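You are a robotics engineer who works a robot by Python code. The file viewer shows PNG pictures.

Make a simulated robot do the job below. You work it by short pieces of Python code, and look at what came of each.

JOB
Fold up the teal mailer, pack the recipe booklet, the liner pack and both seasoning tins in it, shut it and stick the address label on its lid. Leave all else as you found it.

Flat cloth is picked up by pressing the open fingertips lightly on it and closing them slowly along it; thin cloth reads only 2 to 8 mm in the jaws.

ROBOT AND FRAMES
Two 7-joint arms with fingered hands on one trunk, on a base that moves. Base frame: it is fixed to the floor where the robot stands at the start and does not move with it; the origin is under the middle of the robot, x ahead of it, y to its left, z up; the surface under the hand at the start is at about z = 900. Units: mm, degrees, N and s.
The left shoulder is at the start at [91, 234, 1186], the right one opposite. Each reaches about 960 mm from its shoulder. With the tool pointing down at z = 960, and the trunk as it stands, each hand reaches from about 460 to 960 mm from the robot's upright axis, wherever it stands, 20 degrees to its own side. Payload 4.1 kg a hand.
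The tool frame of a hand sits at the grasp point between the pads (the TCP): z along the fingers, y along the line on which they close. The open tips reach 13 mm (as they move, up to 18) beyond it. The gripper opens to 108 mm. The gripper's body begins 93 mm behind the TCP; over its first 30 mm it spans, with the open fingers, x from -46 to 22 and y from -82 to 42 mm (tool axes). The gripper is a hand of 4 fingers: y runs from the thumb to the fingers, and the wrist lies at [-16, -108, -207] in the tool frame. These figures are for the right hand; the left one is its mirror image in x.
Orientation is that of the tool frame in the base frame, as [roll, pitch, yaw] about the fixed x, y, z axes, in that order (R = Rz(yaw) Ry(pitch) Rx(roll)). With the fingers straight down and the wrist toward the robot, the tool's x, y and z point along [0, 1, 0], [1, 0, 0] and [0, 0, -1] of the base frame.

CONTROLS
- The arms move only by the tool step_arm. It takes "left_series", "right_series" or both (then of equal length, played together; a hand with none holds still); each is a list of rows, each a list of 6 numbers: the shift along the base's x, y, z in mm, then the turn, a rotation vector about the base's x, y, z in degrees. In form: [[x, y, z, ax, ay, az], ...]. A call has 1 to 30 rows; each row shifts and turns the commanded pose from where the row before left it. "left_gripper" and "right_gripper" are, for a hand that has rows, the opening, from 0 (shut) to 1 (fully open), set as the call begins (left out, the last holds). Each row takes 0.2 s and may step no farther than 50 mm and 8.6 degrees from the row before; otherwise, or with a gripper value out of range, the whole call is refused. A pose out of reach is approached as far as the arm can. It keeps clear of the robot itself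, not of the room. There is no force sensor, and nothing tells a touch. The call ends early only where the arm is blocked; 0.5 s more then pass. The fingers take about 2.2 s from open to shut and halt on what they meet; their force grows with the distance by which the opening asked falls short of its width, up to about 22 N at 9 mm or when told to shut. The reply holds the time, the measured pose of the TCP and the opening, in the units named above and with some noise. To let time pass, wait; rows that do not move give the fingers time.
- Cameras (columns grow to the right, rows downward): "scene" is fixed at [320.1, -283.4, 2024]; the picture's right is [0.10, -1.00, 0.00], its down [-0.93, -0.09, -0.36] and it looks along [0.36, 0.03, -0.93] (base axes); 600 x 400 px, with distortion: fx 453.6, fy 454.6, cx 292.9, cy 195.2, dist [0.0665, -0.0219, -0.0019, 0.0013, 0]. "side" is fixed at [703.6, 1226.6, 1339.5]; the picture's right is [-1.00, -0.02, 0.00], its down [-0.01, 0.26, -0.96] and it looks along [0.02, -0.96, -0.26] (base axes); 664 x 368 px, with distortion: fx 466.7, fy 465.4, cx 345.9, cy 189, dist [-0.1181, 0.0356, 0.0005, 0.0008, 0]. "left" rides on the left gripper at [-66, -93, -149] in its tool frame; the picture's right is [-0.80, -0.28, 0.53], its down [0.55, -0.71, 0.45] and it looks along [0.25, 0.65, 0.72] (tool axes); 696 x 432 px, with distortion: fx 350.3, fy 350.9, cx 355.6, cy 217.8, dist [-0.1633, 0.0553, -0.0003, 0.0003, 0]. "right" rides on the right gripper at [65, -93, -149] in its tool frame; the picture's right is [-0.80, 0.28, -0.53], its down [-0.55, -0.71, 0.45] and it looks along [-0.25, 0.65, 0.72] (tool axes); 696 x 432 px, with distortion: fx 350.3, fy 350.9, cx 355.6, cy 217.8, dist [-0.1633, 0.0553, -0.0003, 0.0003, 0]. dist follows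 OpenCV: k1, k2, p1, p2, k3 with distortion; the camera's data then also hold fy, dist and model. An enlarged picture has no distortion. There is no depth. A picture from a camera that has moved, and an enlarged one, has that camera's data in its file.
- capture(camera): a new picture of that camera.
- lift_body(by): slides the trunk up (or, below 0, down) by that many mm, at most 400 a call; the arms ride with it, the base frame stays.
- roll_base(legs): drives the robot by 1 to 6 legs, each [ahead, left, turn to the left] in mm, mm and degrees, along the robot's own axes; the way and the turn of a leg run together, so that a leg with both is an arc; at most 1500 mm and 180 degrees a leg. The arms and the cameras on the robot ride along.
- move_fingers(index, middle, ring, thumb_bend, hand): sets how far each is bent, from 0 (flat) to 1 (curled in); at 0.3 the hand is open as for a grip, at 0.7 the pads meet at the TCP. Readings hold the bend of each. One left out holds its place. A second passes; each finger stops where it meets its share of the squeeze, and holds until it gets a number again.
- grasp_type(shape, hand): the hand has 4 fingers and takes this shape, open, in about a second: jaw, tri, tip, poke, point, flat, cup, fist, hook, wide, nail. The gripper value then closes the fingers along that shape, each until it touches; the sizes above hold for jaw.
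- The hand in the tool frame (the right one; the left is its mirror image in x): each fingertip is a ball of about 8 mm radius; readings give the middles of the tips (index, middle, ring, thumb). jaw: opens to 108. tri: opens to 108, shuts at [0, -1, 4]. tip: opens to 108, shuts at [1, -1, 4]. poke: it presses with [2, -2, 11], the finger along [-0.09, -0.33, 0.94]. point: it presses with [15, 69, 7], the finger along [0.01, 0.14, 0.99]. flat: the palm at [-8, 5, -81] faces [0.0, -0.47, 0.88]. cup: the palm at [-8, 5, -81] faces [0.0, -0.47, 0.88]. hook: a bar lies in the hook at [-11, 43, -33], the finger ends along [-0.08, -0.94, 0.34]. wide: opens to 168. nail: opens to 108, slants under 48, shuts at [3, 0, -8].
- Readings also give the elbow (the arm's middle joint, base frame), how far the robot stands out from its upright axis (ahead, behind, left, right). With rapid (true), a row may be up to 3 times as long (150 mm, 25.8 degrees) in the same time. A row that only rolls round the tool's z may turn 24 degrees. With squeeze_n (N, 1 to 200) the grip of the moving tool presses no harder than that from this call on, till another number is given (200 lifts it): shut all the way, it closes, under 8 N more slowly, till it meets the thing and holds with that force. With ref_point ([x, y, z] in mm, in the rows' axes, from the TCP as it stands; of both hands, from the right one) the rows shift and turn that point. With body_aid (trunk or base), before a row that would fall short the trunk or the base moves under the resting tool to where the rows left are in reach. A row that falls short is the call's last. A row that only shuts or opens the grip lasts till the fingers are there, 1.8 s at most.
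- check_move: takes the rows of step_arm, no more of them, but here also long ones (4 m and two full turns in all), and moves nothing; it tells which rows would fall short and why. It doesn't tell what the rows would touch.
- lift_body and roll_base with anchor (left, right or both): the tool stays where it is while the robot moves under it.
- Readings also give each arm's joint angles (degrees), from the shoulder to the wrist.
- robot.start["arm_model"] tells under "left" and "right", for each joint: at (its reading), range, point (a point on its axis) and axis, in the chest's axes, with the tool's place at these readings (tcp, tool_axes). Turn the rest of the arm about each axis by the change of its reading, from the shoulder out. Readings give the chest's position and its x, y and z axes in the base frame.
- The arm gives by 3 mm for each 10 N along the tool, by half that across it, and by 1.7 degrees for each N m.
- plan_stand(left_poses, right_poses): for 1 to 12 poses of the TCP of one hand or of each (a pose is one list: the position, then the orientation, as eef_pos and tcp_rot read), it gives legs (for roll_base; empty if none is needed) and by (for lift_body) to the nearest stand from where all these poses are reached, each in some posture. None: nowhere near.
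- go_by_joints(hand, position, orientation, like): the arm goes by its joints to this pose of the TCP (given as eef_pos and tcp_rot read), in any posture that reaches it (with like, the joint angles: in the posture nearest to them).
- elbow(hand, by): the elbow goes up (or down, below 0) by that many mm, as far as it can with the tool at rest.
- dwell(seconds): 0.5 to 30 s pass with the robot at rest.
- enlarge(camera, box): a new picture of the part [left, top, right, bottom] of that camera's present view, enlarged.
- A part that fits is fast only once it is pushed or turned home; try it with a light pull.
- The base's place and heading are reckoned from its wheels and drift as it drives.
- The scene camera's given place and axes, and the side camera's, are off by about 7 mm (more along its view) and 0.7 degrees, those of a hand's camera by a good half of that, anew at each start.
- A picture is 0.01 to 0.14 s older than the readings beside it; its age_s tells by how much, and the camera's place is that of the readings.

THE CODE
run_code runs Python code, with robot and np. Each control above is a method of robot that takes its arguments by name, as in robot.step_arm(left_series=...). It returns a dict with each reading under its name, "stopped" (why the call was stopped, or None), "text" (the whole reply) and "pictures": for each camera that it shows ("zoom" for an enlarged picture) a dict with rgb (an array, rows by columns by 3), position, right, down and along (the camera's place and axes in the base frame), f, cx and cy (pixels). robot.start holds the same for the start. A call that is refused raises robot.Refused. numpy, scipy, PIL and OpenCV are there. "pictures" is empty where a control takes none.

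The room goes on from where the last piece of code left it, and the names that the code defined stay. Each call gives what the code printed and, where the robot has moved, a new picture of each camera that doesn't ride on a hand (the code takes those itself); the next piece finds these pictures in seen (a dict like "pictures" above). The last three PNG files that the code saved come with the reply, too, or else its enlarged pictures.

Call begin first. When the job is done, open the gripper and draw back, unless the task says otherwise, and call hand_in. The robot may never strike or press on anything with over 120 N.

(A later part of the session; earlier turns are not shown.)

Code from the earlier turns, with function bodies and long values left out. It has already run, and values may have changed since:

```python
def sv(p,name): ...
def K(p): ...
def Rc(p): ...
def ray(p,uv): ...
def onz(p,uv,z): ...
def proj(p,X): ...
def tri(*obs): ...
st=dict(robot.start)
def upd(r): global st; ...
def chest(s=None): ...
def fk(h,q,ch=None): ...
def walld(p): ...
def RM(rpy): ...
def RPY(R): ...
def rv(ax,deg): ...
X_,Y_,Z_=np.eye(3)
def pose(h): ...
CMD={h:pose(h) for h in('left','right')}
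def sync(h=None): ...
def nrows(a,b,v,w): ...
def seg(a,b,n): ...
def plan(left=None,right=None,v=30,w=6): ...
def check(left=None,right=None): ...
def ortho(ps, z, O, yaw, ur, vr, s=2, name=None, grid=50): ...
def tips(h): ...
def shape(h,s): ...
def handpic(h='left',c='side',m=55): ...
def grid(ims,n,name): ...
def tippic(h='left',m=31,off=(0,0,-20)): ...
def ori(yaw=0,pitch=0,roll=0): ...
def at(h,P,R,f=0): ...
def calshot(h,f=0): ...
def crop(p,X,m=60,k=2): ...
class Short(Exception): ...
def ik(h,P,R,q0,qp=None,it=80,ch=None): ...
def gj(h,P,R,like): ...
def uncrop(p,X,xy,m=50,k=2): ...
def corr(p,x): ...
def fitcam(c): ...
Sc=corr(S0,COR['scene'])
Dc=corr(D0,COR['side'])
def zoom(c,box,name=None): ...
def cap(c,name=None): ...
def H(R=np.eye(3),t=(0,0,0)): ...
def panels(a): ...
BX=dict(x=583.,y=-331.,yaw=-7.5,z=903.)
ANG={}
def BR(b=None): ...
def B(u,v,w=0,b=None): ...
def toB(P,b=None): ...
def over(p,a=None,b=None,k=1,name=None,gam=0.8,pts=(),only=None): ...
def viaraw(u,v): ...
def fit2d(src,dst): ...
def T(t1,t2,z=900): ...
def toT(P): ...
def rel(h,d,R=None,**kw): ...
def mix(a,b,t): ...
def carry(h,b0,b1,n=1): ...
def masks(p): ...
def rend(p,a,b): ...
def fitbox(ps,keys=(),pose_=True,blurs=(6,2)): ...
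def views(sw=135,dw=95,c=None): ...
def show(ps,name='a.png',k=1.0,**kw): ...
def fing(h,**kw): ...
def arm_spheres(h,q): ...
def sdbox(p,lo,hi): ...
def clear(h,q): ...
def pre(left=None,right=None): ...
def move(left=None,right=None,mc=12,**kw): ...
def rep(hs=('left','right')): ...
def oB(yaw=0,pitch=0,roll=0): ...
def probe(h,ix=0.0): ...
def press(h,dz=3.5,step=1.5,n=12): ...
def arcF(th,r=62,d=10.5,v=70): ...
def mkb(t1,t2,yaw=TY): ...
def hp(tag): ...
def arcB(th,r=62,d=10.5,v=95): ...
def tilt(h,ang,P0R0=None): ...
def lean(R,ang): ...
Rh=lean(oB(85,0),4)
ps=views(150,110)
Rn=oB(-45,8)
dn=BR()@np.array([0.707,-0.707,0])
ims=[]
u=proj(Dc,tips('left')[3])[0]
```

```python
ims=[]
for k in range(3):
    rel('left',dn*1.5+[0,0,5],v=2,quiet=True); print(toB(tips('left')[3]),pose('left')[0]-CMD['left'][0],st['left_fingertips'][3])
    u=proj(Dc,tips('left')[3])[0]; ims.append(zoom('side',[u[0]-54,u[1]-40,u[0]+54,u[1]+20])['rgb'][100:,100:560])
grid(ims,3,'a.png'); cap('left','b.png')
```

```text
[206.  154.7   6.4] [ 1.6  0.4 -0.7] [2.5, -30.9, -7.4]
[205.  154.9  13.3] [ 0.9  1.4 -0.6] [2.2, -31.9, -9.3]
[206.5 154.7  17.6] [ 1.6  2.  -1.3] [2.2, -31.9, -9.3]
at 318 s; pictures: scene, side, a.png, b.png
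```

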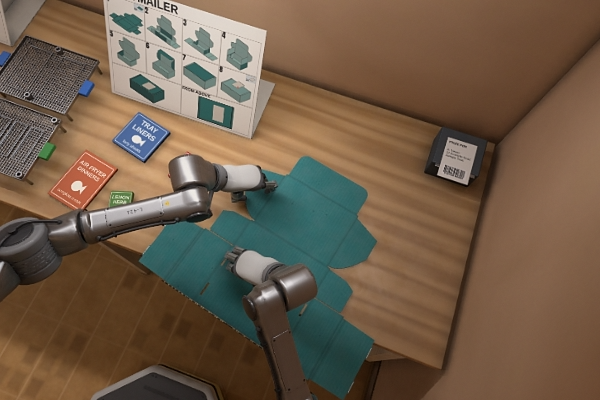

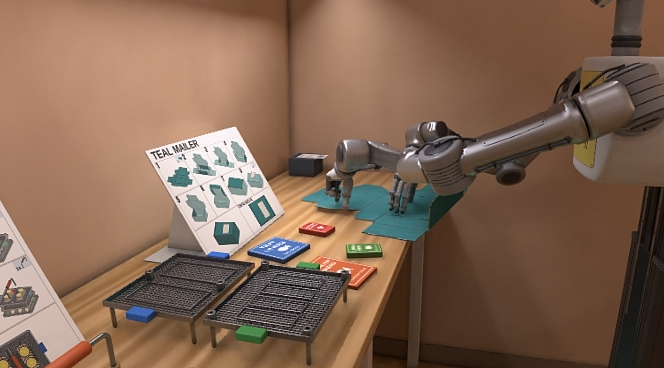

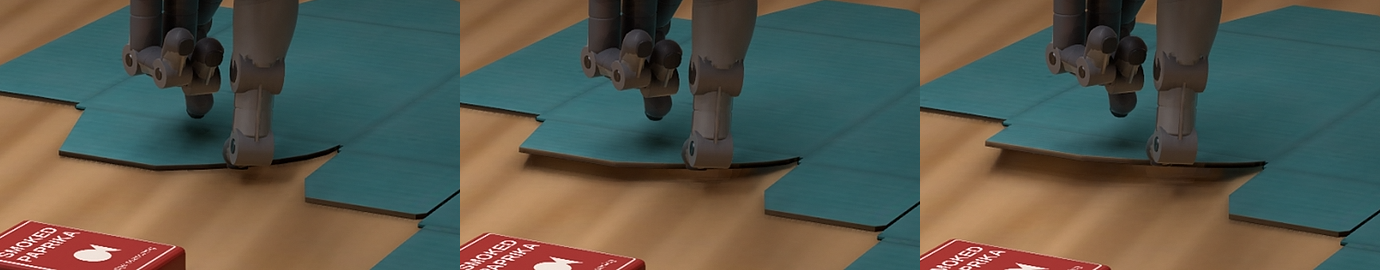

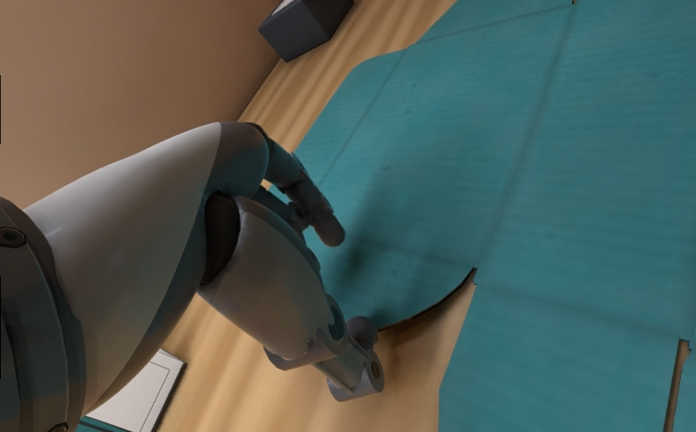

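```python
ANG.update(B=3,DL=5); BX['yaw']-=3
ps=views(130,100); fitbox(ps,['B','DL'],blurs=(5,2)); print(toB(tips('left')[3]),toB(tips('right')))
def turn(PR,piv,ax,ang):
    M=rv(ax,ang) if ang else np.eye(3); return (piv+M@(PR[0]-piv),M@PR[1])
P1=CMD['left']; vax=BR()@Y_
wp=[]
for a in(4,8,12,16,20):
    P,R=turn(P1,B(81.5,0,-1.5),-vax,a); wp.append((P-vax*a*0.1,R))
move(left=wp,v=4,w=2)
ANG.update(B=20,DL=10)
ps=views(130,100); fitbox(ps,['B','DL','T'],blurs=(5,2)); show(ps); cap('left','b.png')
```

```text
box T [511.9 -59.4] yaw -25.9 {'F': 89, 'B': 0, 'DL': 14}
[197.4 165.1  17.6] [[ 33.4  92.2   8.6]
 [ 52.7  93.8   9.6]
 [ 70.1  94.5  14.3]
 [ 51.9 -28.5   8.7]]
L inB [207.6 137.5  61.6] err [ 1.1 -0.4  1. ] rerr [-0.1  0.1  0.3] w 46.9 q [ 54  15 -56  78  26 -38  16] (130, 'cam', 'table')
box T [512.5 -60.1] yaw -25.8 {'F': 89, 'B': -1, 'DL': 2, 'T': 1}
at 326 s; pictures: scene, side, a.png, b.png
```

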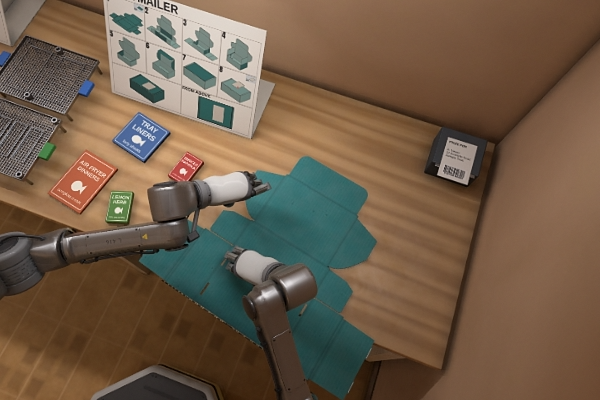

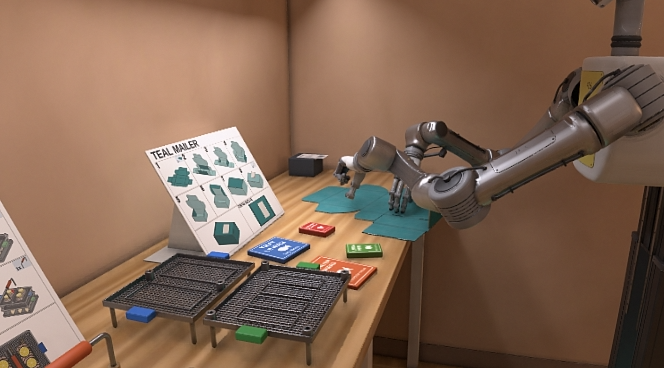

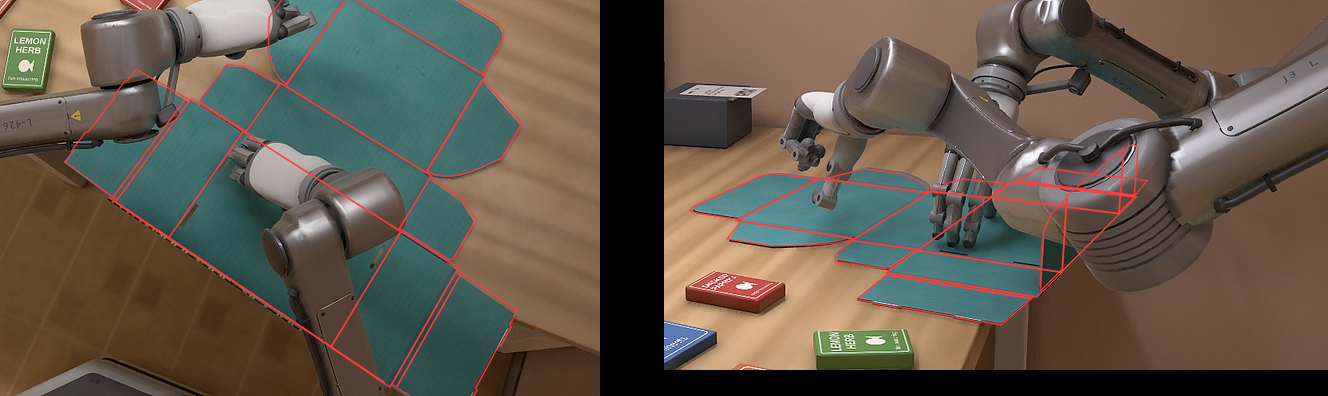

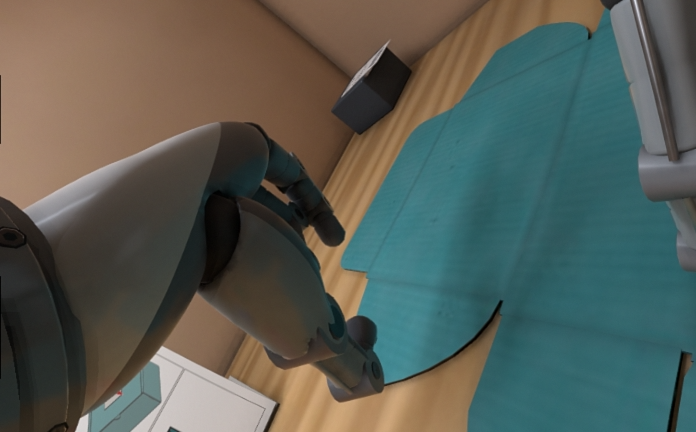

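```python
ANG.update(B=0,DL=0,T=0)
move(left=(B(60,260,170),oB(-30,10)))
shape('left','jaw')
move(left=[(B(-83,120,150),oB(0,0)),(B(-83,55,125),oB(0,0))],lg=0.45)
move(left=(B(-82,55,58),None),v=15)
upd(robot.step_arm(left_series=[[0]*6],left_gripper=0,squeeze_n=200)); upd(robot.dwell(seconds=0.7)); print(toB(tips('left')))
rel('right',[0,0,130]); move(right=(T(600,-230,1100),ori(20,0)))
ps=views(130,100); fitbox(ps,['F'],blurs=(5,2)); show(ps)
```

```text
L inB [ 61.3 260.  170.8] err [ 1.1 -0.6  0.8] rerr [-0.1 -0.3  0. ] w 47.0 q [ 52  37 -45 117  44 -72  33] (149, 'elbow', 'racks')
L inB [-82.6  54.2 125.7] err [ 0.  -0.9  0.7] rerr [ 0.  -0.1 -0.1] w 48.6 q [  72   13  -77  123   36 -107  101] (214, 'elbow', 'table')
L inB [-81.7  53.9  59.3] err [-0.2 -1.1  1.3] rerr [-0.  -0.1 -0.2] w 48.6 q [ 70  14 -86 119  30 -99 104] (151, 'palm', 'table')
[[-79.5  51.5  56.9]
 [-78.4  63.1  56.4]
 [-79.3  81.5  58.6]
 [-92.8  52.1  56.8]]
R inB [ 41.   30.7 131.3] err [-1.2 -2.5 -2.2] rerr [ 0.1 -0.2  0.2] w 106.2 q [ 34  38 -13 118  77 -96 -26] (165, 'elbow', 'rwall')
R inB [ 121.1 -149.2  195.6] err [ 0.4 -1.  -1.4] rerr [ 0.  -0.1  0.3] w 106.2 q [ 31  49   3 112  67 -96  -2] (100, 'elbow', 'rwall')
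box T [514.3 -52.4] yaw -22.8 {'F': 89, 'B': 0, 'DL': 0, 'T': 0}
at 342 s; pictures: scene, side, a.png
```

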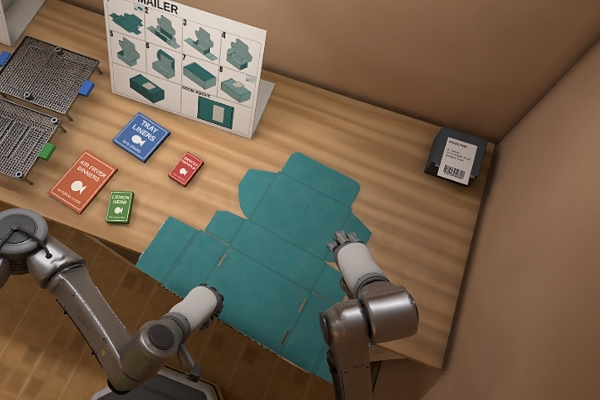

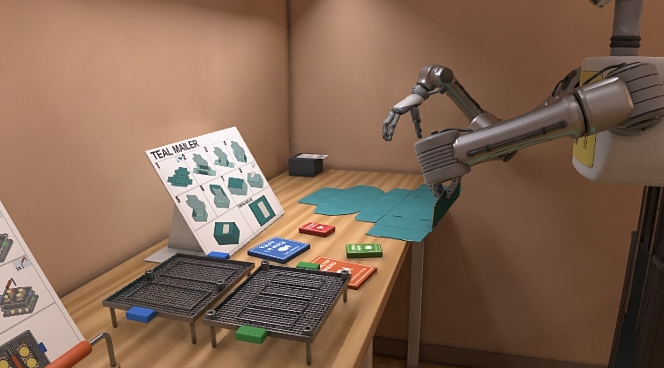

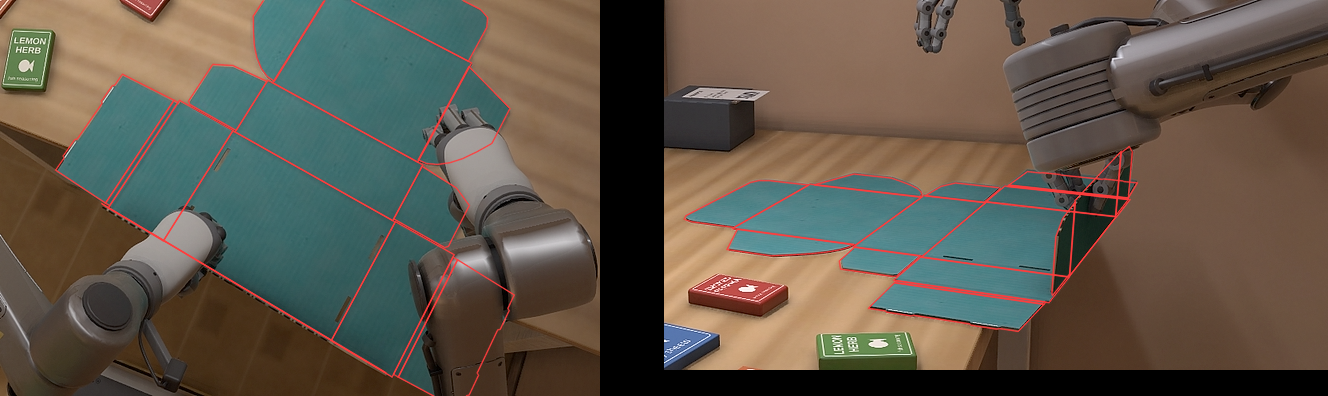

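```python
rel('left',[0,0,3],quiet=True)
for k in range(2):
    b=mix(BX,mkb(572,-15),0.6 if k==0 else 1); move(left=carry('left',BX,b,2),v=8,w=2); BX.update(b)
    ps=views(130,100); fitbox(ps,['F'],blurs=(6,2))
show(ps)
```

```text
L inB [-51.6  71.3  61.5] err [ 1.5 -0.6  0.5] rerr [-0.2 -0.  -0.1] w 0.0 q [  70   16  -85  118   31 -100  106] (147, 'palm', 'table')
box T [547.7 -31.8] yaw -18.8 {'F': 87, 'B': 0, 'DL': 0, 'T': 0}
L inB [-58.8  63.9  61.5] err [ 2.1 -0.2  0.5] rerr [-0.2  0.1 -0. ] w 0.0 q [  69   16  -83  116   32 -101  107] (145, 'palm', 'table')
box T [572.6 -17.4] yaw -13.9 {'F': 84, 'B': 0, 'DL': 0, 'T': 0}
at 347 s; pictures: scene, side, a.png
```

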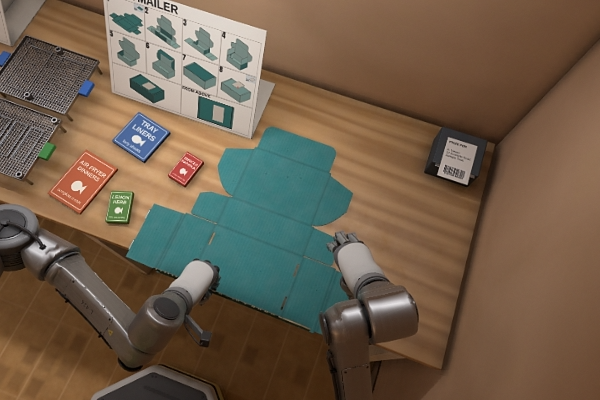

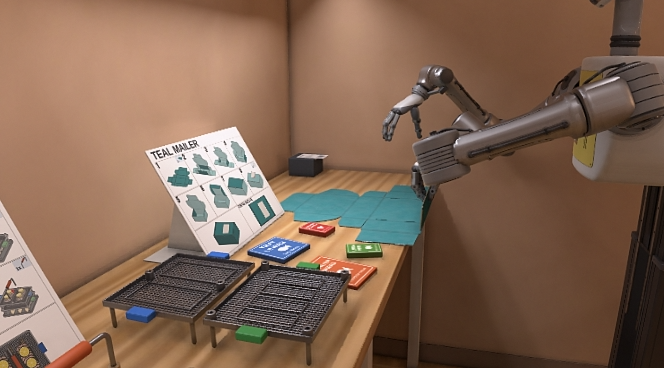

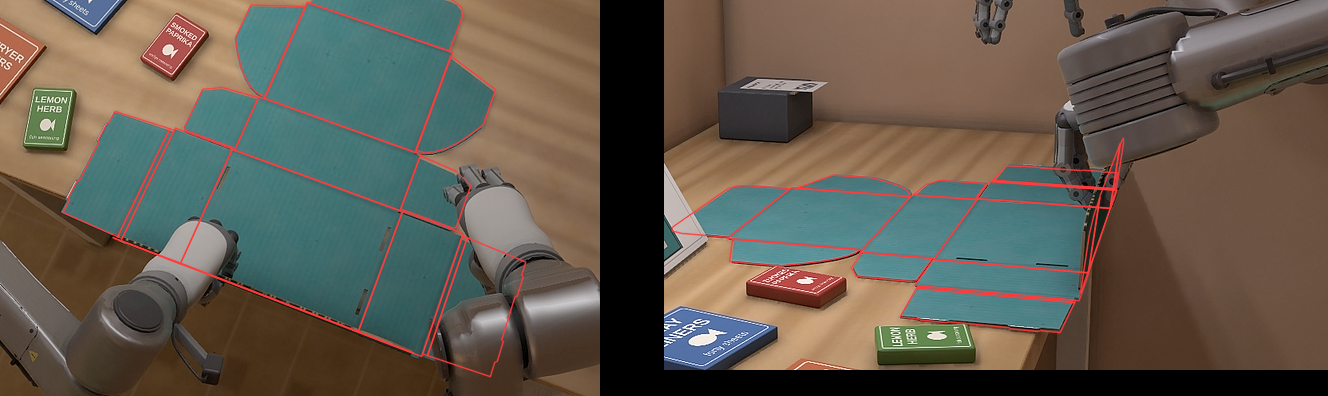

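```python
def psamples(a,M=None,skip=()):
    out=[]
    for n,P in panels(a).items():
        if n in skip: continue
        c=P.mean(0); E=np.concatenate([np.linspace(P[i],P[(i+1)%len(P)],12) for i in range(len(P))])
        Q=np.concatenate([c+(E-c)*t for t in(1,.8,.6,.4,.2)])
        if M is not None: Q=M(Q)
        out.append((n,Q@BR().T+B(0,0,0)))
    return out
def pclear(h,q,S):
    return min((round(float(np.linalg.norm(Q-c,axis=1).min()-r)),n,m) for c,r,n in arm_spheres(h,q) for m,Q in S)
def swing(be):
    M=rv(Y_,be) if be else np.eye(3); piv=np.array([81.5,0,-1.5]); return lambda Q:(Q-piv)@M.T+piv
probe('right'); upd(robot.dwell(seconds=1.5)); print(st['right_fingertips'])
S=psamples({'F':90,'B':72},swing(72))
for yaw,pit in((90,-5),(95,-5),(100,-5),(95,-15)):
    q,e,pts=ik('right',*at('right',B(116,-92,7),oB(yaw,pit)),st['right_joint angles']); print(yaw,pit,np.round(q),round(e,1),clear('right',q),pclear('right',q,S))
g0=toB(CMD['left'][0])-[0,0,3]; print(g0); q=st['left_joint angles']
for be in(0,20,40,60,72):
    q,e,pts=ik('left',B(*swing(be)(g0)),oB(0,-0.55*be),q); print(be,np.round(q),round(e,1))
```

```text
[[12.5, 103.2, -26.6], [-11.4, -7.7, -59.6], [-27.0, -11.2, -67.6], [10.1, 34.9, -29.2]]
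[[12.5, 103.2, -26.6], [-11.4, -7.7, -59.6], [-27.0, -11.2, -67.6], [10.1, 34.9, -29.2]]
90 -5 [ 53.  36. -22.  47.  78. -93. -84.] 0.0 (68, 'palm', 'table') (7, 'cam', 'Ri')
95 -5 [ 60.  33. -24.  34.  78. -93. -95.] 0.0 (68, 'palm', 'table') (23, 'cam', 'Ri')
100 -5 [  64.   35.  -40.   28.   91.  -91. -101.] 8.7 (70, 'palm', 'table') (31, 'cam', 'Ri')
95 -15 [ 56.  36. -28.  50.  73. -94. -83.] 0.0 (81, 'palm', 'table') (27, 'wrist7', 'FR')
[-80.2  54.1  58. ]
0 [  69.   16.  -83.  114.   32. -102.  108.] 0.0
20 [  73.   17.  -72.  108.   49. -100.   99.] 0.0
40 [ 78.  16. -65.  94.  64. -98.  87.] 0.0
60 [ 84.  11. -61.  68.  75. -97.  70.] 0.0
72 [ 91.   1. -61.  38.  80. -96.  53.] 0.0
at 353 s; pictures: scene, side
```

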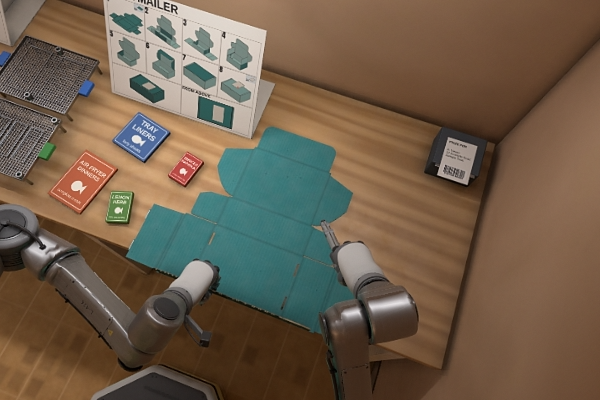

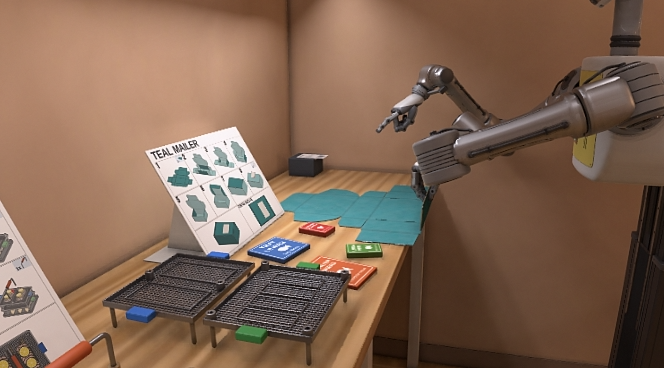

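```python
rel('left',[0,0,-3],quiet=True)
Rr=oB(95,-14)
move(right=at('right',B(116,-92,120),Rr))
move(right=at('right',B(116,-88,16),Rr),v=20)
for i in range(14):
    rel('right',[0,0,-1.5],quiet=True); t=toB(tips('right')[0]); want=toB(CMD['right'][0]+CMD['right'][1]@np.array([12.5,103.2,-26.6]))
    if want[2]<-1: break
print(t,want,st['right_fingertips'][0],toB(tips('right'))); rep(['right'])
def sw(be): return (B(*swing(be)(g0)),oB(0,-0.55*be))
move(left=[sw(be) for be in range(5,36,5)],v=8,w=2)
ps=views(130,100); grid([p['rgb'] for p in ps],2,'a.png'); cap('right','b.png')
```

```text
R inB [ 139.2 -199.5  117.5] err [ 0.8 -2.7 -1.7] rerr [0.1 0.3 0.4] w 54.1 q [  60   41  -24   60   77 -105  -75] (193, 'elbow', 'rwall')
R inB [ 138.1 -195.7   13.2] err [-0.3 -2.7 -2. ] rerr [0.1 0.3 0.3] w 54.1 q [ 55  37 -26  53  73 -96 -82] (89, 'palm', 'table')
[115.  -88.4   3.6] [116. -88.  -2.] [12.8, 105.1, -27.7] [[ 115.   -88.4    3.6]
 [ 148.6 -188.9   59.5]
 [ 164.3 -189.5   67.1]
 [ 124.  -156.1   19.9]]
R inB [ 137.7 -195.3   -1.3] err [-0.6 -2.2  1.5] rerr [ 1.8 -0.3  0.2] w 55.4 q [ 55  36 -26  49  74 -94 -84] (78, 'palm', 'table')
L inB [-15.7  54.  141.3] err [ 1.1 -0.4  1.3] rerr [ 0.3  0.2 -0.1] w 0.0 q [ 77  17 -66  99  61 -99  91] (212, 'palm', 'table')
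at 370 s; pictures: scene, side, a.png, b.png
```

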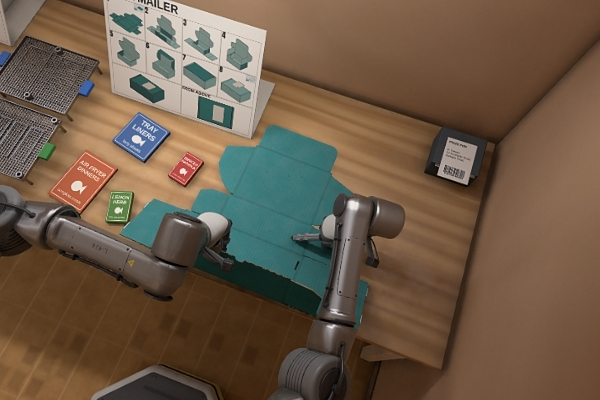

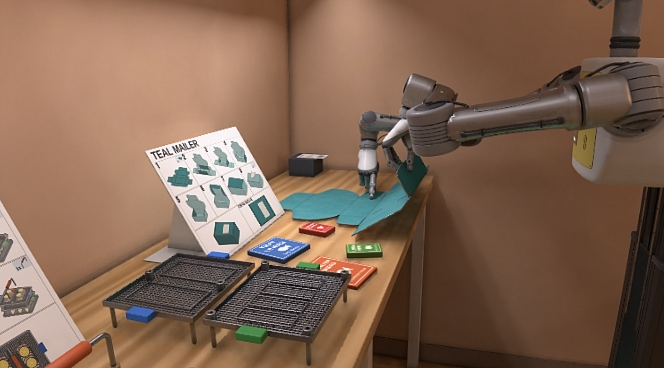

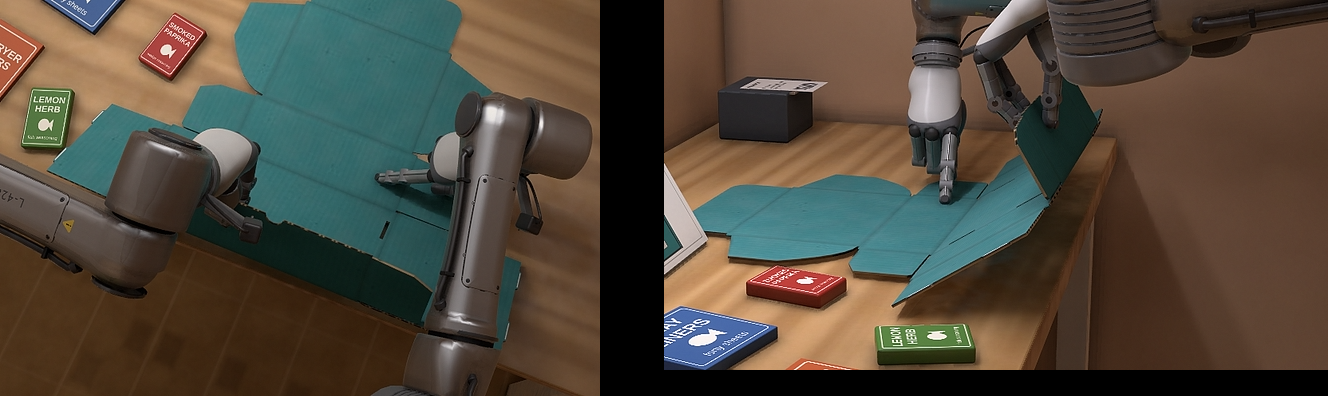

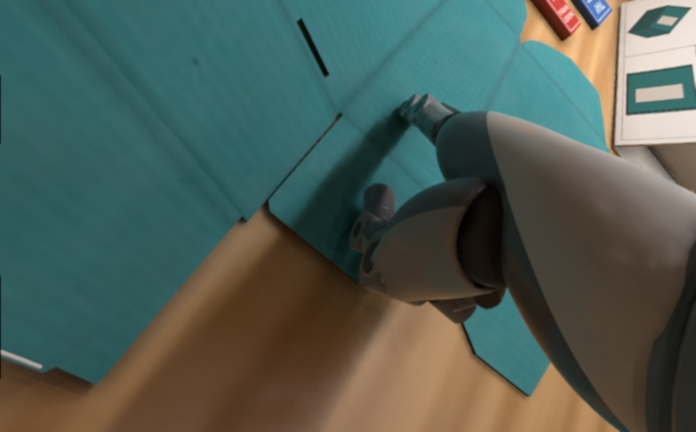

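```python
def sw(be): return (B(*swing(be)(g0)),oB(0,-0.55*min(be,55)-0.3*max(be-55,0)))
move(left=[sw(be) for be in range(40,61,5)],v=8,w=2); rep(['right'])
ps=views(130,100); 
move(left=[sw(be) for be in (65,70)],v=8,w=2); rep(['right'])
ps2=views(130,100); grid([p['rgb'] for p in ps+ps2],2,'a.png')
```

```text
L inB [ 51.6  54.7 168.7] err [-0.4  0.8  0.4] rerr [ 0.   0.5 -0.2] w 0.0 q [ 84  12 -61  71  75 -97  72] (230, 'palm', 'table')
R inB [ 138.6 -194.3   -0.6] err [ 0.5 -1.4  2.2] rerr [ 1.7 -0.2 -0.1] w 55.9 q [ 55  36 -26  50  74 -94 -84] (77, 'palm', 'table')
L inB [ 81.6  54.3 172.8] err [-0.4  0.4  2. ] rerr [-0.2  0.5 -0.1] w 0.0 q [ 88   8 -61  56  77 -96  62] (215, 'palm', 'card1')
R inB [ 138.6 -194.4   -0.5] err [ 0.5 -1.5  2.3] rerr [ 1.6 -0.4 -0.3] w 56.3 q [ 55  36 -26  50  74 -94 -84] (77, 'palm', 'table')
at 374 s; pictures: scene, side, a.png
```

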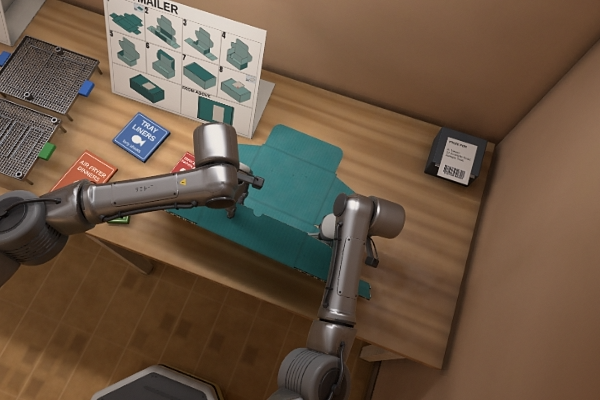

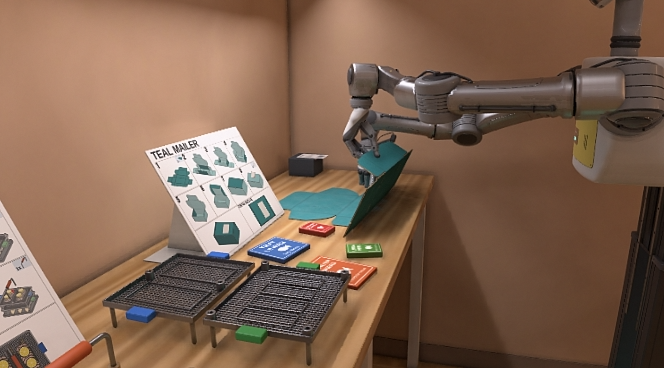

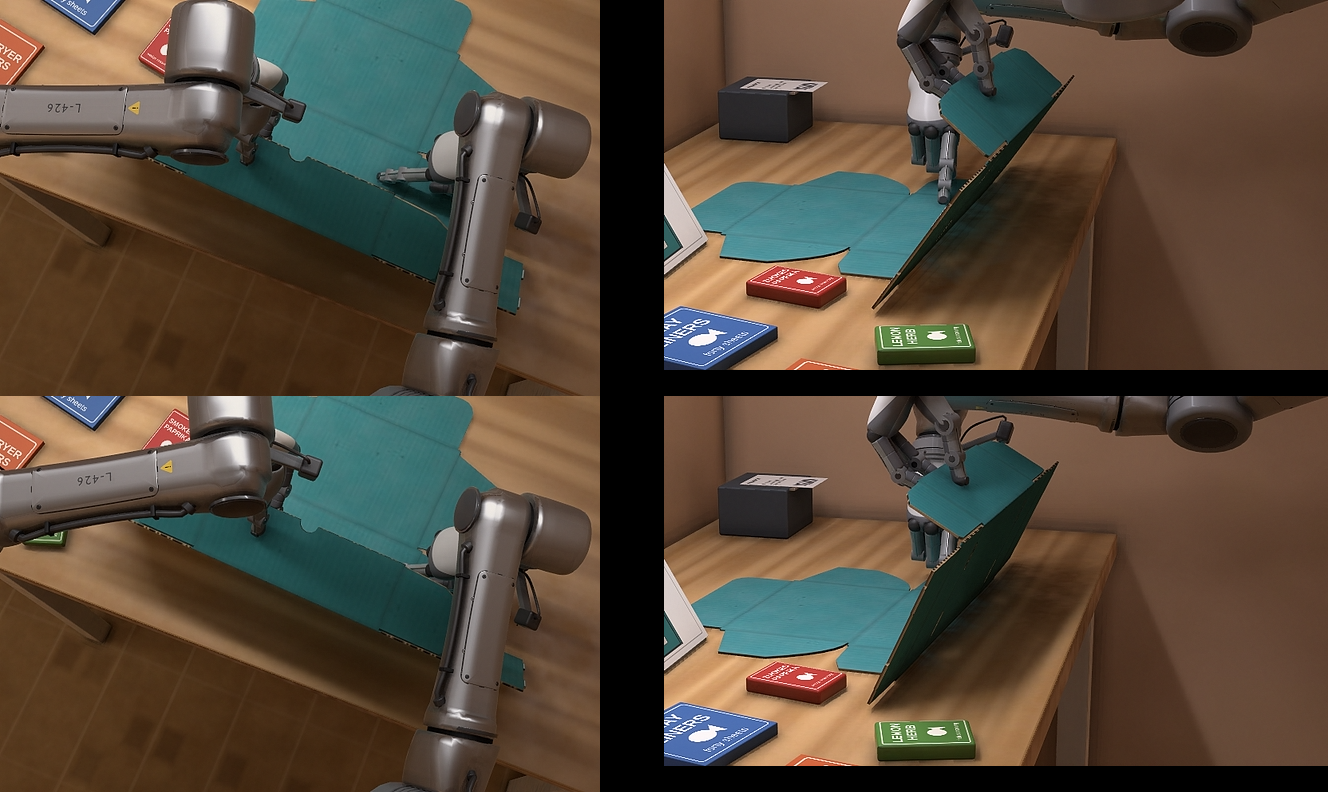

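```python
move(left=[sw(be) for be in (74,78)],v=6,w=2); rep(['right'])
ps=views(130,100)
move(left=[sw(be) for be in range(70,34,-5)],v=10,w=3)
move(right=[at('right',B(116,-110,40),Rr),at('right',B(90,-230,170),oB(85,-10))])
move(right=at('right',B(0,-200,190),oB(60,0)))
move(left=[sw(be) for be in range(30,-1,-5)],v=8,w=3)
ANG['B']=35; ps2=views(130,100); fitbox(ps2,['F','B','T'],blurs=(8,3)); grid([p['rgb'] for p in ps]+[over(p) for p in ps2],2,'a.png')
```

```text
L inB [106.   51.4 173.9] err [-0.7 -2.6  4.8] rerr [0.2 1.  0.1] w 0.0 q [ 95  -3 -61  26  80 -94  46] (190, 'palm', 'card2')
R inB [ 138.5 -194.4   -0.3] err [ 0.4 -1.5  2.5] rerr [ 1.7 -0.4 -0.4] w 56.0 q [ 55  36 -26  50  74 -94 -83] (78, 'palm', 'table')
L inB [-15.9  53.8 140.8] err [ 0.8 -0.5  0.8] rerr [-0.1  0.1 -0.2] w 0.0 q [ 80  18 -69 100  63 -96  93] (215, 'palm', 'table')
R inB [  94.3 -343.3  156.9] err [-0.5 -2.8 -3.2] rerr [ 0.2 -0.2  0.2] w 54.3 q [  57   54  -17   54   83 -107  -79] (41, 'wrist', 'rwall')
R inB [ -40.6 -298.   164.3] err [ 0.1 -1.5  0.3] rerr [-0.   0.1 -0.1] w 54.3 q [ 18  69   4 105  98 -86 -36] (21, 'elbow', 'rwall')
L inB [-78.4  54.1  58.8] err [ 1.7 -0.4  0.8] rerr [ 0.1 -0.1 -0.1] w 0.0 q [  72   17  -86  115   34 -100  112] (142, 'palm', 'table')
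box T [571.1 -17.2] yaw -14.0 {'F': 87, 'B': 35, 'DL': 0, 'T': -3}
at 387 s; pictures: scene, side, a.png
```

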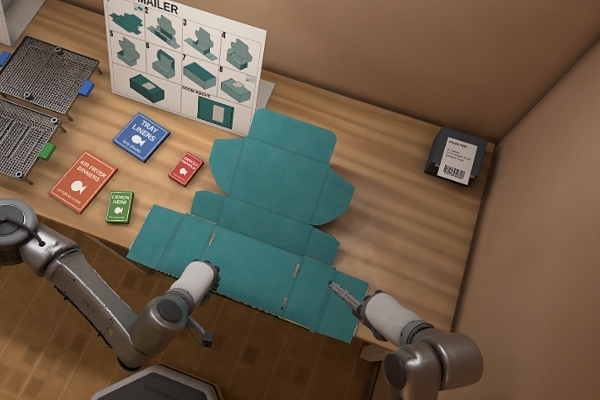

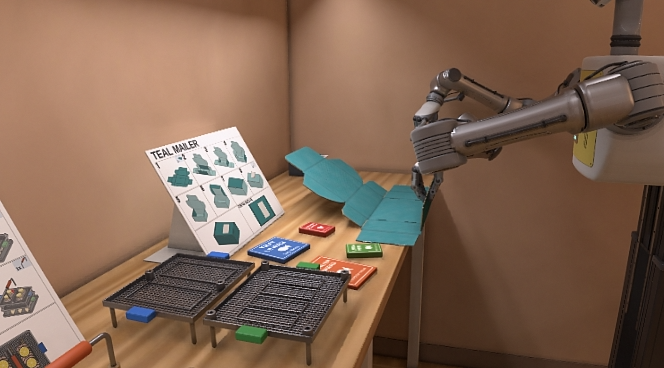

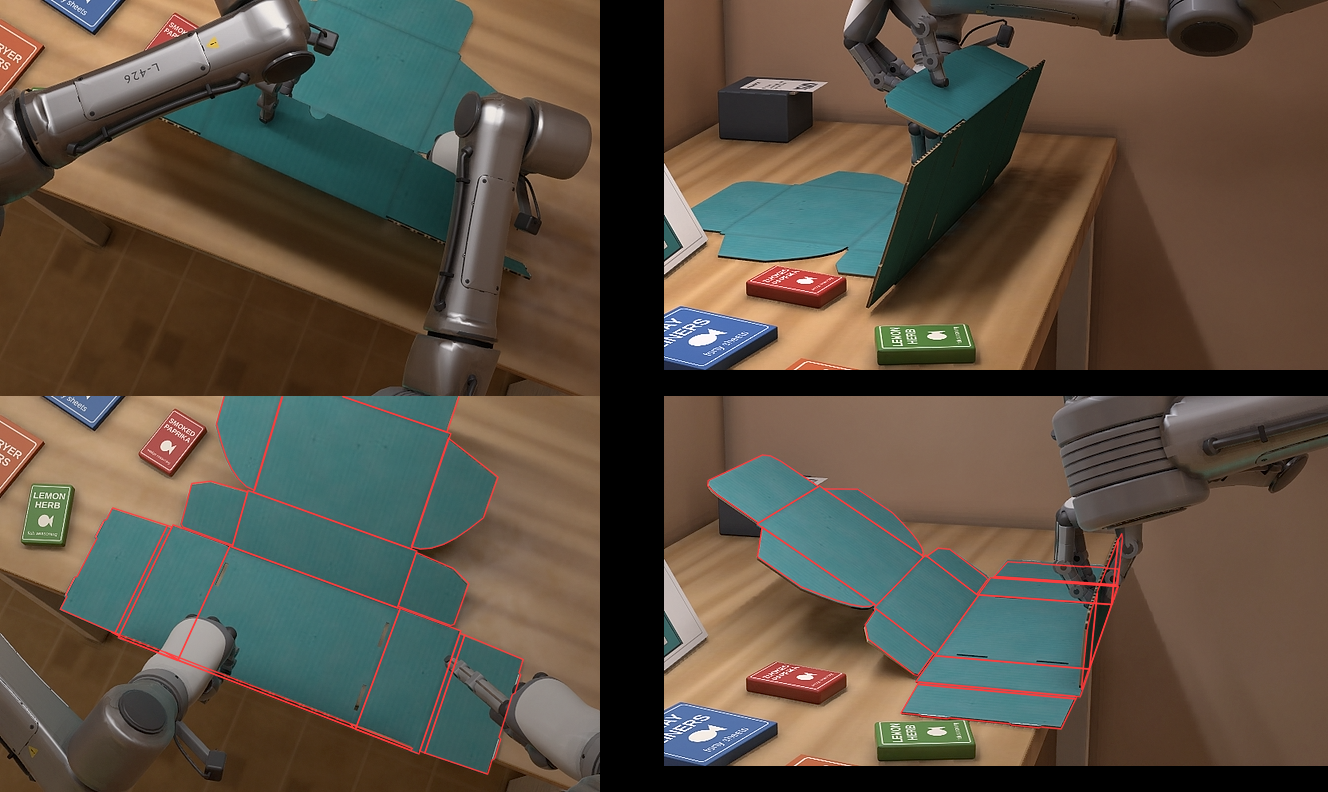

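```python
move(right=(B(0,-120,170),oB(75,0)))
shape('right','jaw'); upd(robot.dwell(seconds=1.5))
rel('left',[0,0,-1],quiet=True)
upd(robot.step_arm(left_series=[[0]*6],left_gripper=0.45)); upd(robot.dwell(seconds=0.5))
rel('left',[0,0,80],v=15)
move(left=(T(560,330,1130),ori(-50,0)))
ps=views(130,100); fitbox(ps,['F','B','T'],blurs=(5,2)); show(ps)
```

```text
R inB [   0.1 -122.6  169.5] err [-0.5 -2.6 -0.5] rerr [ 0.3 -0.1  0. ] w 54.3 q [ 37  57 -14 110  94 -88 -29] (78, 'elbow', 'rwall')
L inB [-78.1  54.5 138.5] err [0.9 0.7 1.5] rerr [ 0.   0.  -0.1] w 47.8 q [  83   20  -82  120   47 -102  115] (222, 'palm', 'table')
L inB [-12.6 345.6 226.6] err [-1.6 -1.2 -0.4] rerr [ 0.1 -0.2  0.2] w 47.8 q [ 78  75 -72 132  68 -56  47] (309, 'palm', 'table')
box T [571.2 -14.5] yaw -13.9 {'F': 87, 'B': 36, 'DL': 0, 'T': -4}
at 400 s; pictures: scene, side, a.png
```

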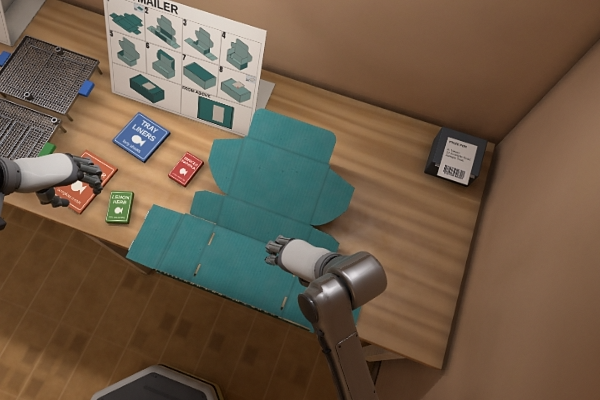

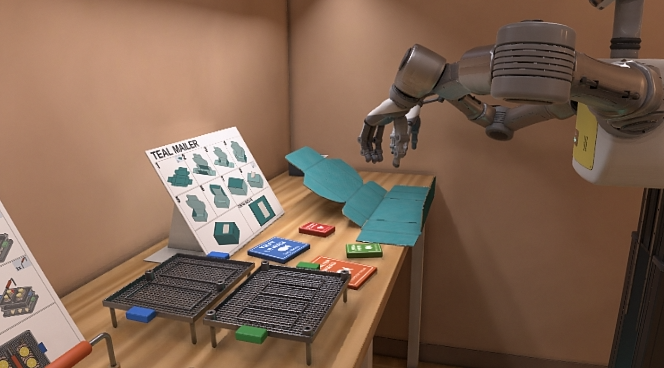

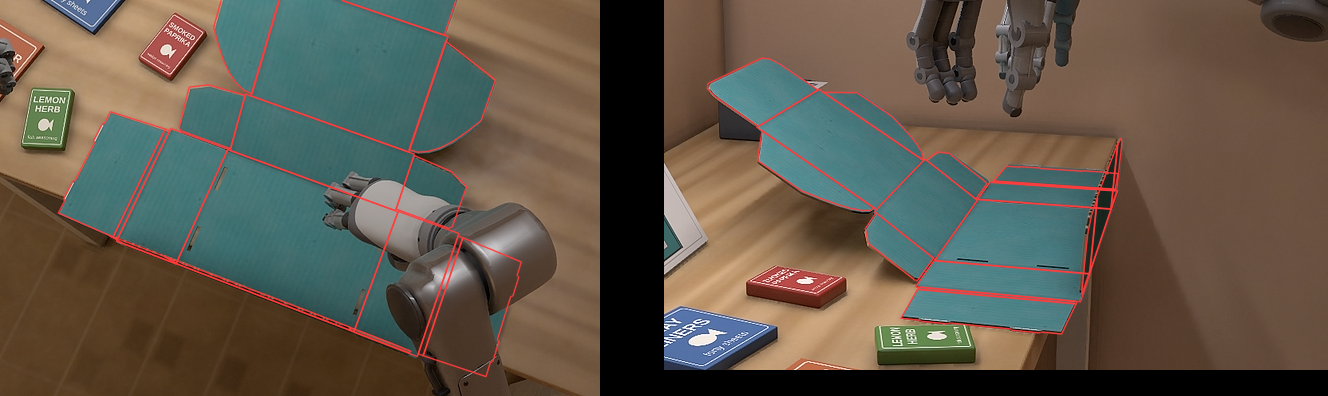

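```python
move(right=(B(-40,-20,190),oB(60,0)))
r=upd(robot.roll_base(legs=[[80,0,0]])); sync(); print(st['robot x, y, heading'],st['chest position'])
probe('left'); probe('right'); upd(robot.dwell(seconds=1.5))
move(left=at('left',B(60,230,120),oB(-60,20)),right=at('right',B(20,-110,170),oB(50,10)))
def recal_shots():
    global CAL2
    CAL2=[]; upd(robot.dwell(seconds=0.5))
    for h in('left','right'):
        Tt=tips(h)[0]; o={'T':Tt}
        for c,p0 in(('scene',Sc),('side',Dc)):
            uv=proj(p0,Tt)[0]; o[c]=zoom(c,[uv[0]-45,uv[1]-30,uv[0]+45,uv[1]+30]) if c=='scene' else zoom(c,[uv[0]-54,uv[1]-30,uv[0]+54,uv[1]+30])
        CAL2.append(o)
    grid([crop(o[c],o['T'],60,3) for c in('scene','side') for o in CAL2],4,'a.png')
recal_shots()
```

```text
R inB [-38.5 -21.4 187.9] err [ 1.1 -1.7 -2.1] rerr [-0.3 -0.3 -0.1] w 105.1 q [ 39  53 -20 129  78 -85   5] (102, 'elbow', 'rwall')
[98.3, 134.7, -13.7] [100.0, 134.7, 1274.7]
[[-13.2, 103.2, -26.9], [11.4, -6.3, -60.1], [26.6, -10.2, -67.3], [-10.4, 34.6, -29.2]]
[[13.1, 105.6, -27.2], [-11.1, -7.8, -56.4], [-27.3, -11.0, -67.0], [11.9, 34.2, -29.3]]
L inB [ 27.3 310.3  61. ] err [-0.8 -2.2  1.6] rerr [0.  0.2 0.1] w 53.8 q [ 46  71 -74 128  37 -18  31] (130, 'wrist', 'racks')
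R inB [ -34.5 -196.   124.7] err [-1.1 -1.3 -0.2] rerr [-0.1 -0.1 -0. ] w 55.3 q [ -3  62  12 132  86 -69 -16] (34, 'elbow', 'rwall')
at 416 s; pictures: scene, side, a.png
```

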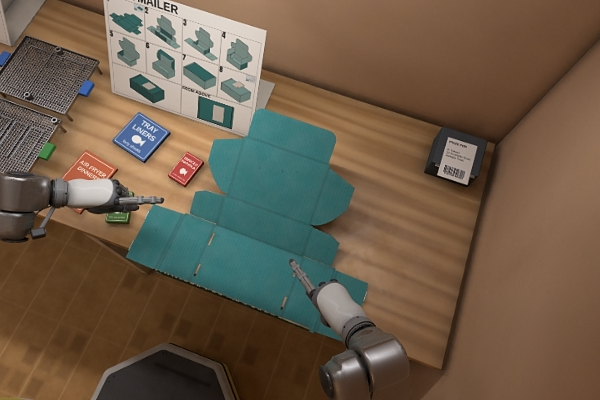

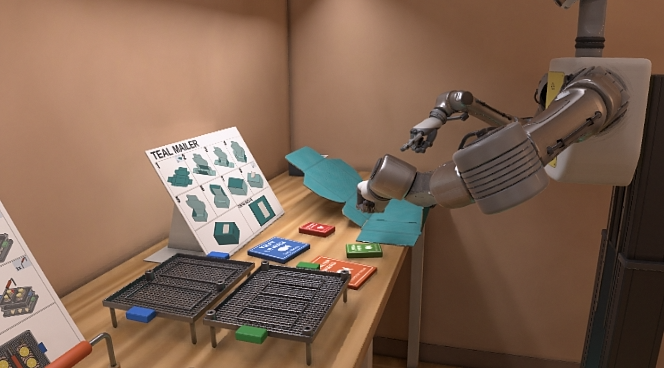

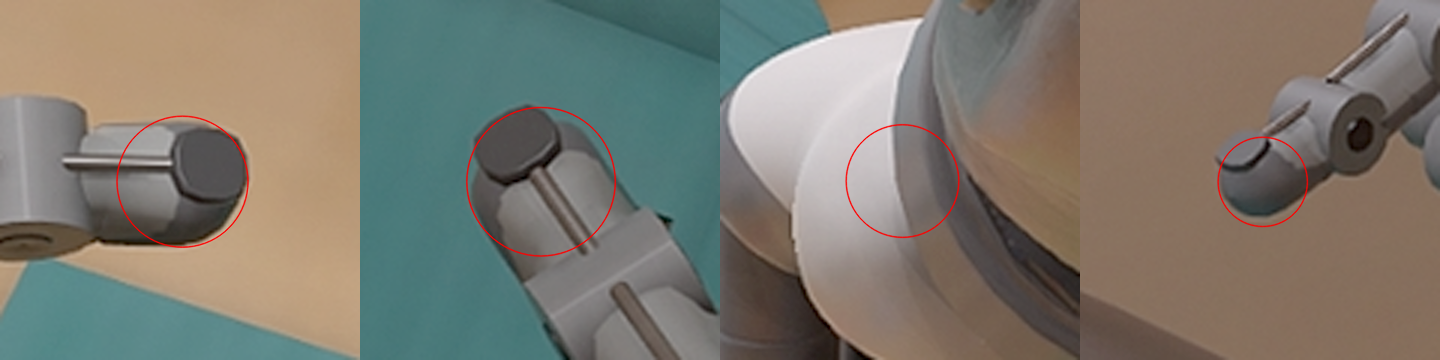

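```python
Rh=lean(oB(85,0),14)
move(right=(B(-10,-60,150),oB(70,0)))
shape('right','jaw'); upd(robot.dwell(seconds=1.5))
move(right=(B(8,20,110),Rh))
r=upd(robot.elbow(hand='right',by=-50)); rep(['right'])
move(right=(B(8,20,22),Rh),v=20); press('right',5.5,n=16)
def pushB(th,r,yaw=-97,pit=20,v=92,d=10.5): return at('left',arcB(th,r,d,v),oB(yaw,pit))
S=psamples({'F':90,'B':36,'T':-4})
for t in(pushB(36,115,v=215,d=18),pushB(36,115,d=18)):
    q,e,_=ik('left',*t,st['left_joint angles']); print(np.round(q),e,clear('left',q),pclear('left',q,S),toB(t[0]))
```

```text
R inB [-10.8 -60.6 146.3] err [-0.9 -0.4 -3.7] rerr [-0.1 -0.2  0.1] w 55.3 q [ 28  59 -15 133  86 -81  -9] (64, 'elbow', 'rwall')
R inB [  8.5  19.6 109.4] err [ 0.4 -0.5 -0.6] rerr [ 0.3 -0.3  0.1] w 105.7 q [ 30  49 -27 135  70 -77 -22] (112, 'elbow', 'rwall')
R inB [  8.7  20.1 109.7] err [ 0.7 -0.1 -0.3] rerr [ 0.3 -0.4  0.1] w 105.7 q [ 27  41 -20 134  68 -87 -25] (149, 'elbow', 'rwall')
R inB [ 7.6 17.9 20.3] err [-0.9 -2.  -1.7] rerr [ 0.3 -0.3 -0.1] w 105.7 q [ 19  38 -25 129  60 -79 -34] (100, 'palm', 'table')
press 11 6.999999999999886 [ 7.2 12.4 20.4  8.9]
[  79.   28. -147.   38.   41.   73.   49.] 5.803244549286692e-13 (27, 'housing', 'racks') (113, 'palm', 'DL') [208.9 300.5  -7.5]
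[  83.   18. -147.   39.   45.   65.   52.] 5.519565255215576e-13 (45, 'wrist', 'card1') (-6, 'palm', 'DL') [208.9 177.5  -7.5]
at 432 s; pictures: scene, side
```

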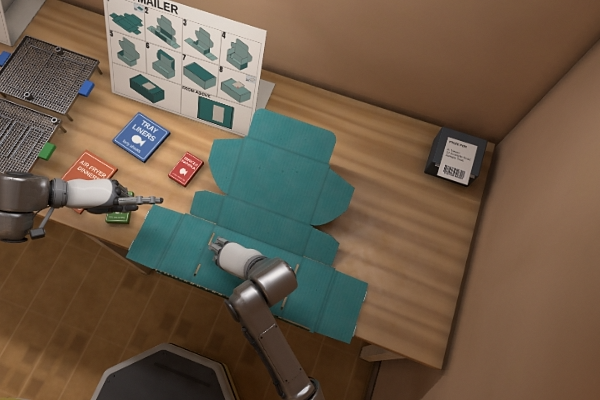

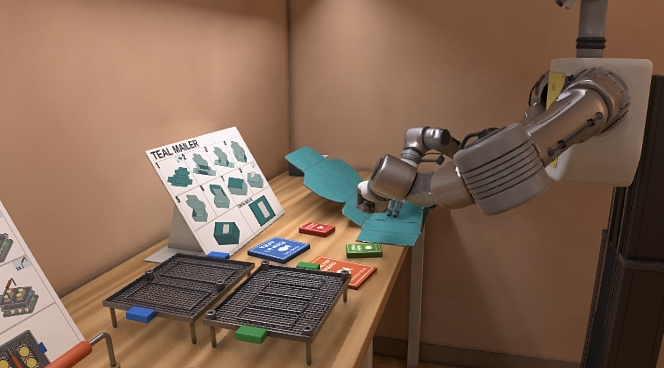

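```python
path=[at('left',B(150,250,130),oB(-85,15)),pushB(36,135,-95,24,v=215,d=16),pushB(36,135,-95,24,d=16)]
print(pre(left=path)); 
r=upd(robot.elbow(hand='left',by=-60)); rep(['left']); print(pre(left=path))
move(left=path[0]); move(left=path[1]); 
ps=views(130,100); show(ps); cap('left','b.png')
```

```text
{'left': ((21, 'housing', 'racks'), [79, 17, -145, 32, 46, 69, 55], 12.7)}
L inB [ 27.4 312.   60.5] err [-0.3 -0.6  1.1] rerr [-0.3  0.2 -0. ] w 53.8 q [ 34  67 -56 129  52 -28  14] (128, 'wrist', 'racks')
{'left': ((37, 'wrist', 'card1'), [67, 19, -53, 36, 125, -69, -86], 0.0)}
L inB [156.3 341.   76.9] err [ 0.6 -2.7 -0.4] rerr [-0.2  0.  -0.3] w 53.8 q [ 58  55 -55  88 119 -55 -57] (142, 'wrist', 'racks')
L inB [219.6 294.8   2.2] err [-1.4 -1.7  2.3] rerr [-0.1 -0.2 -0. ] w 53.8 q [ 62  30 -46  40 123 -77 -89] (44, 'wrist', 'card1')
at 440 s; pictures: scene, side, a.png, b.png
```

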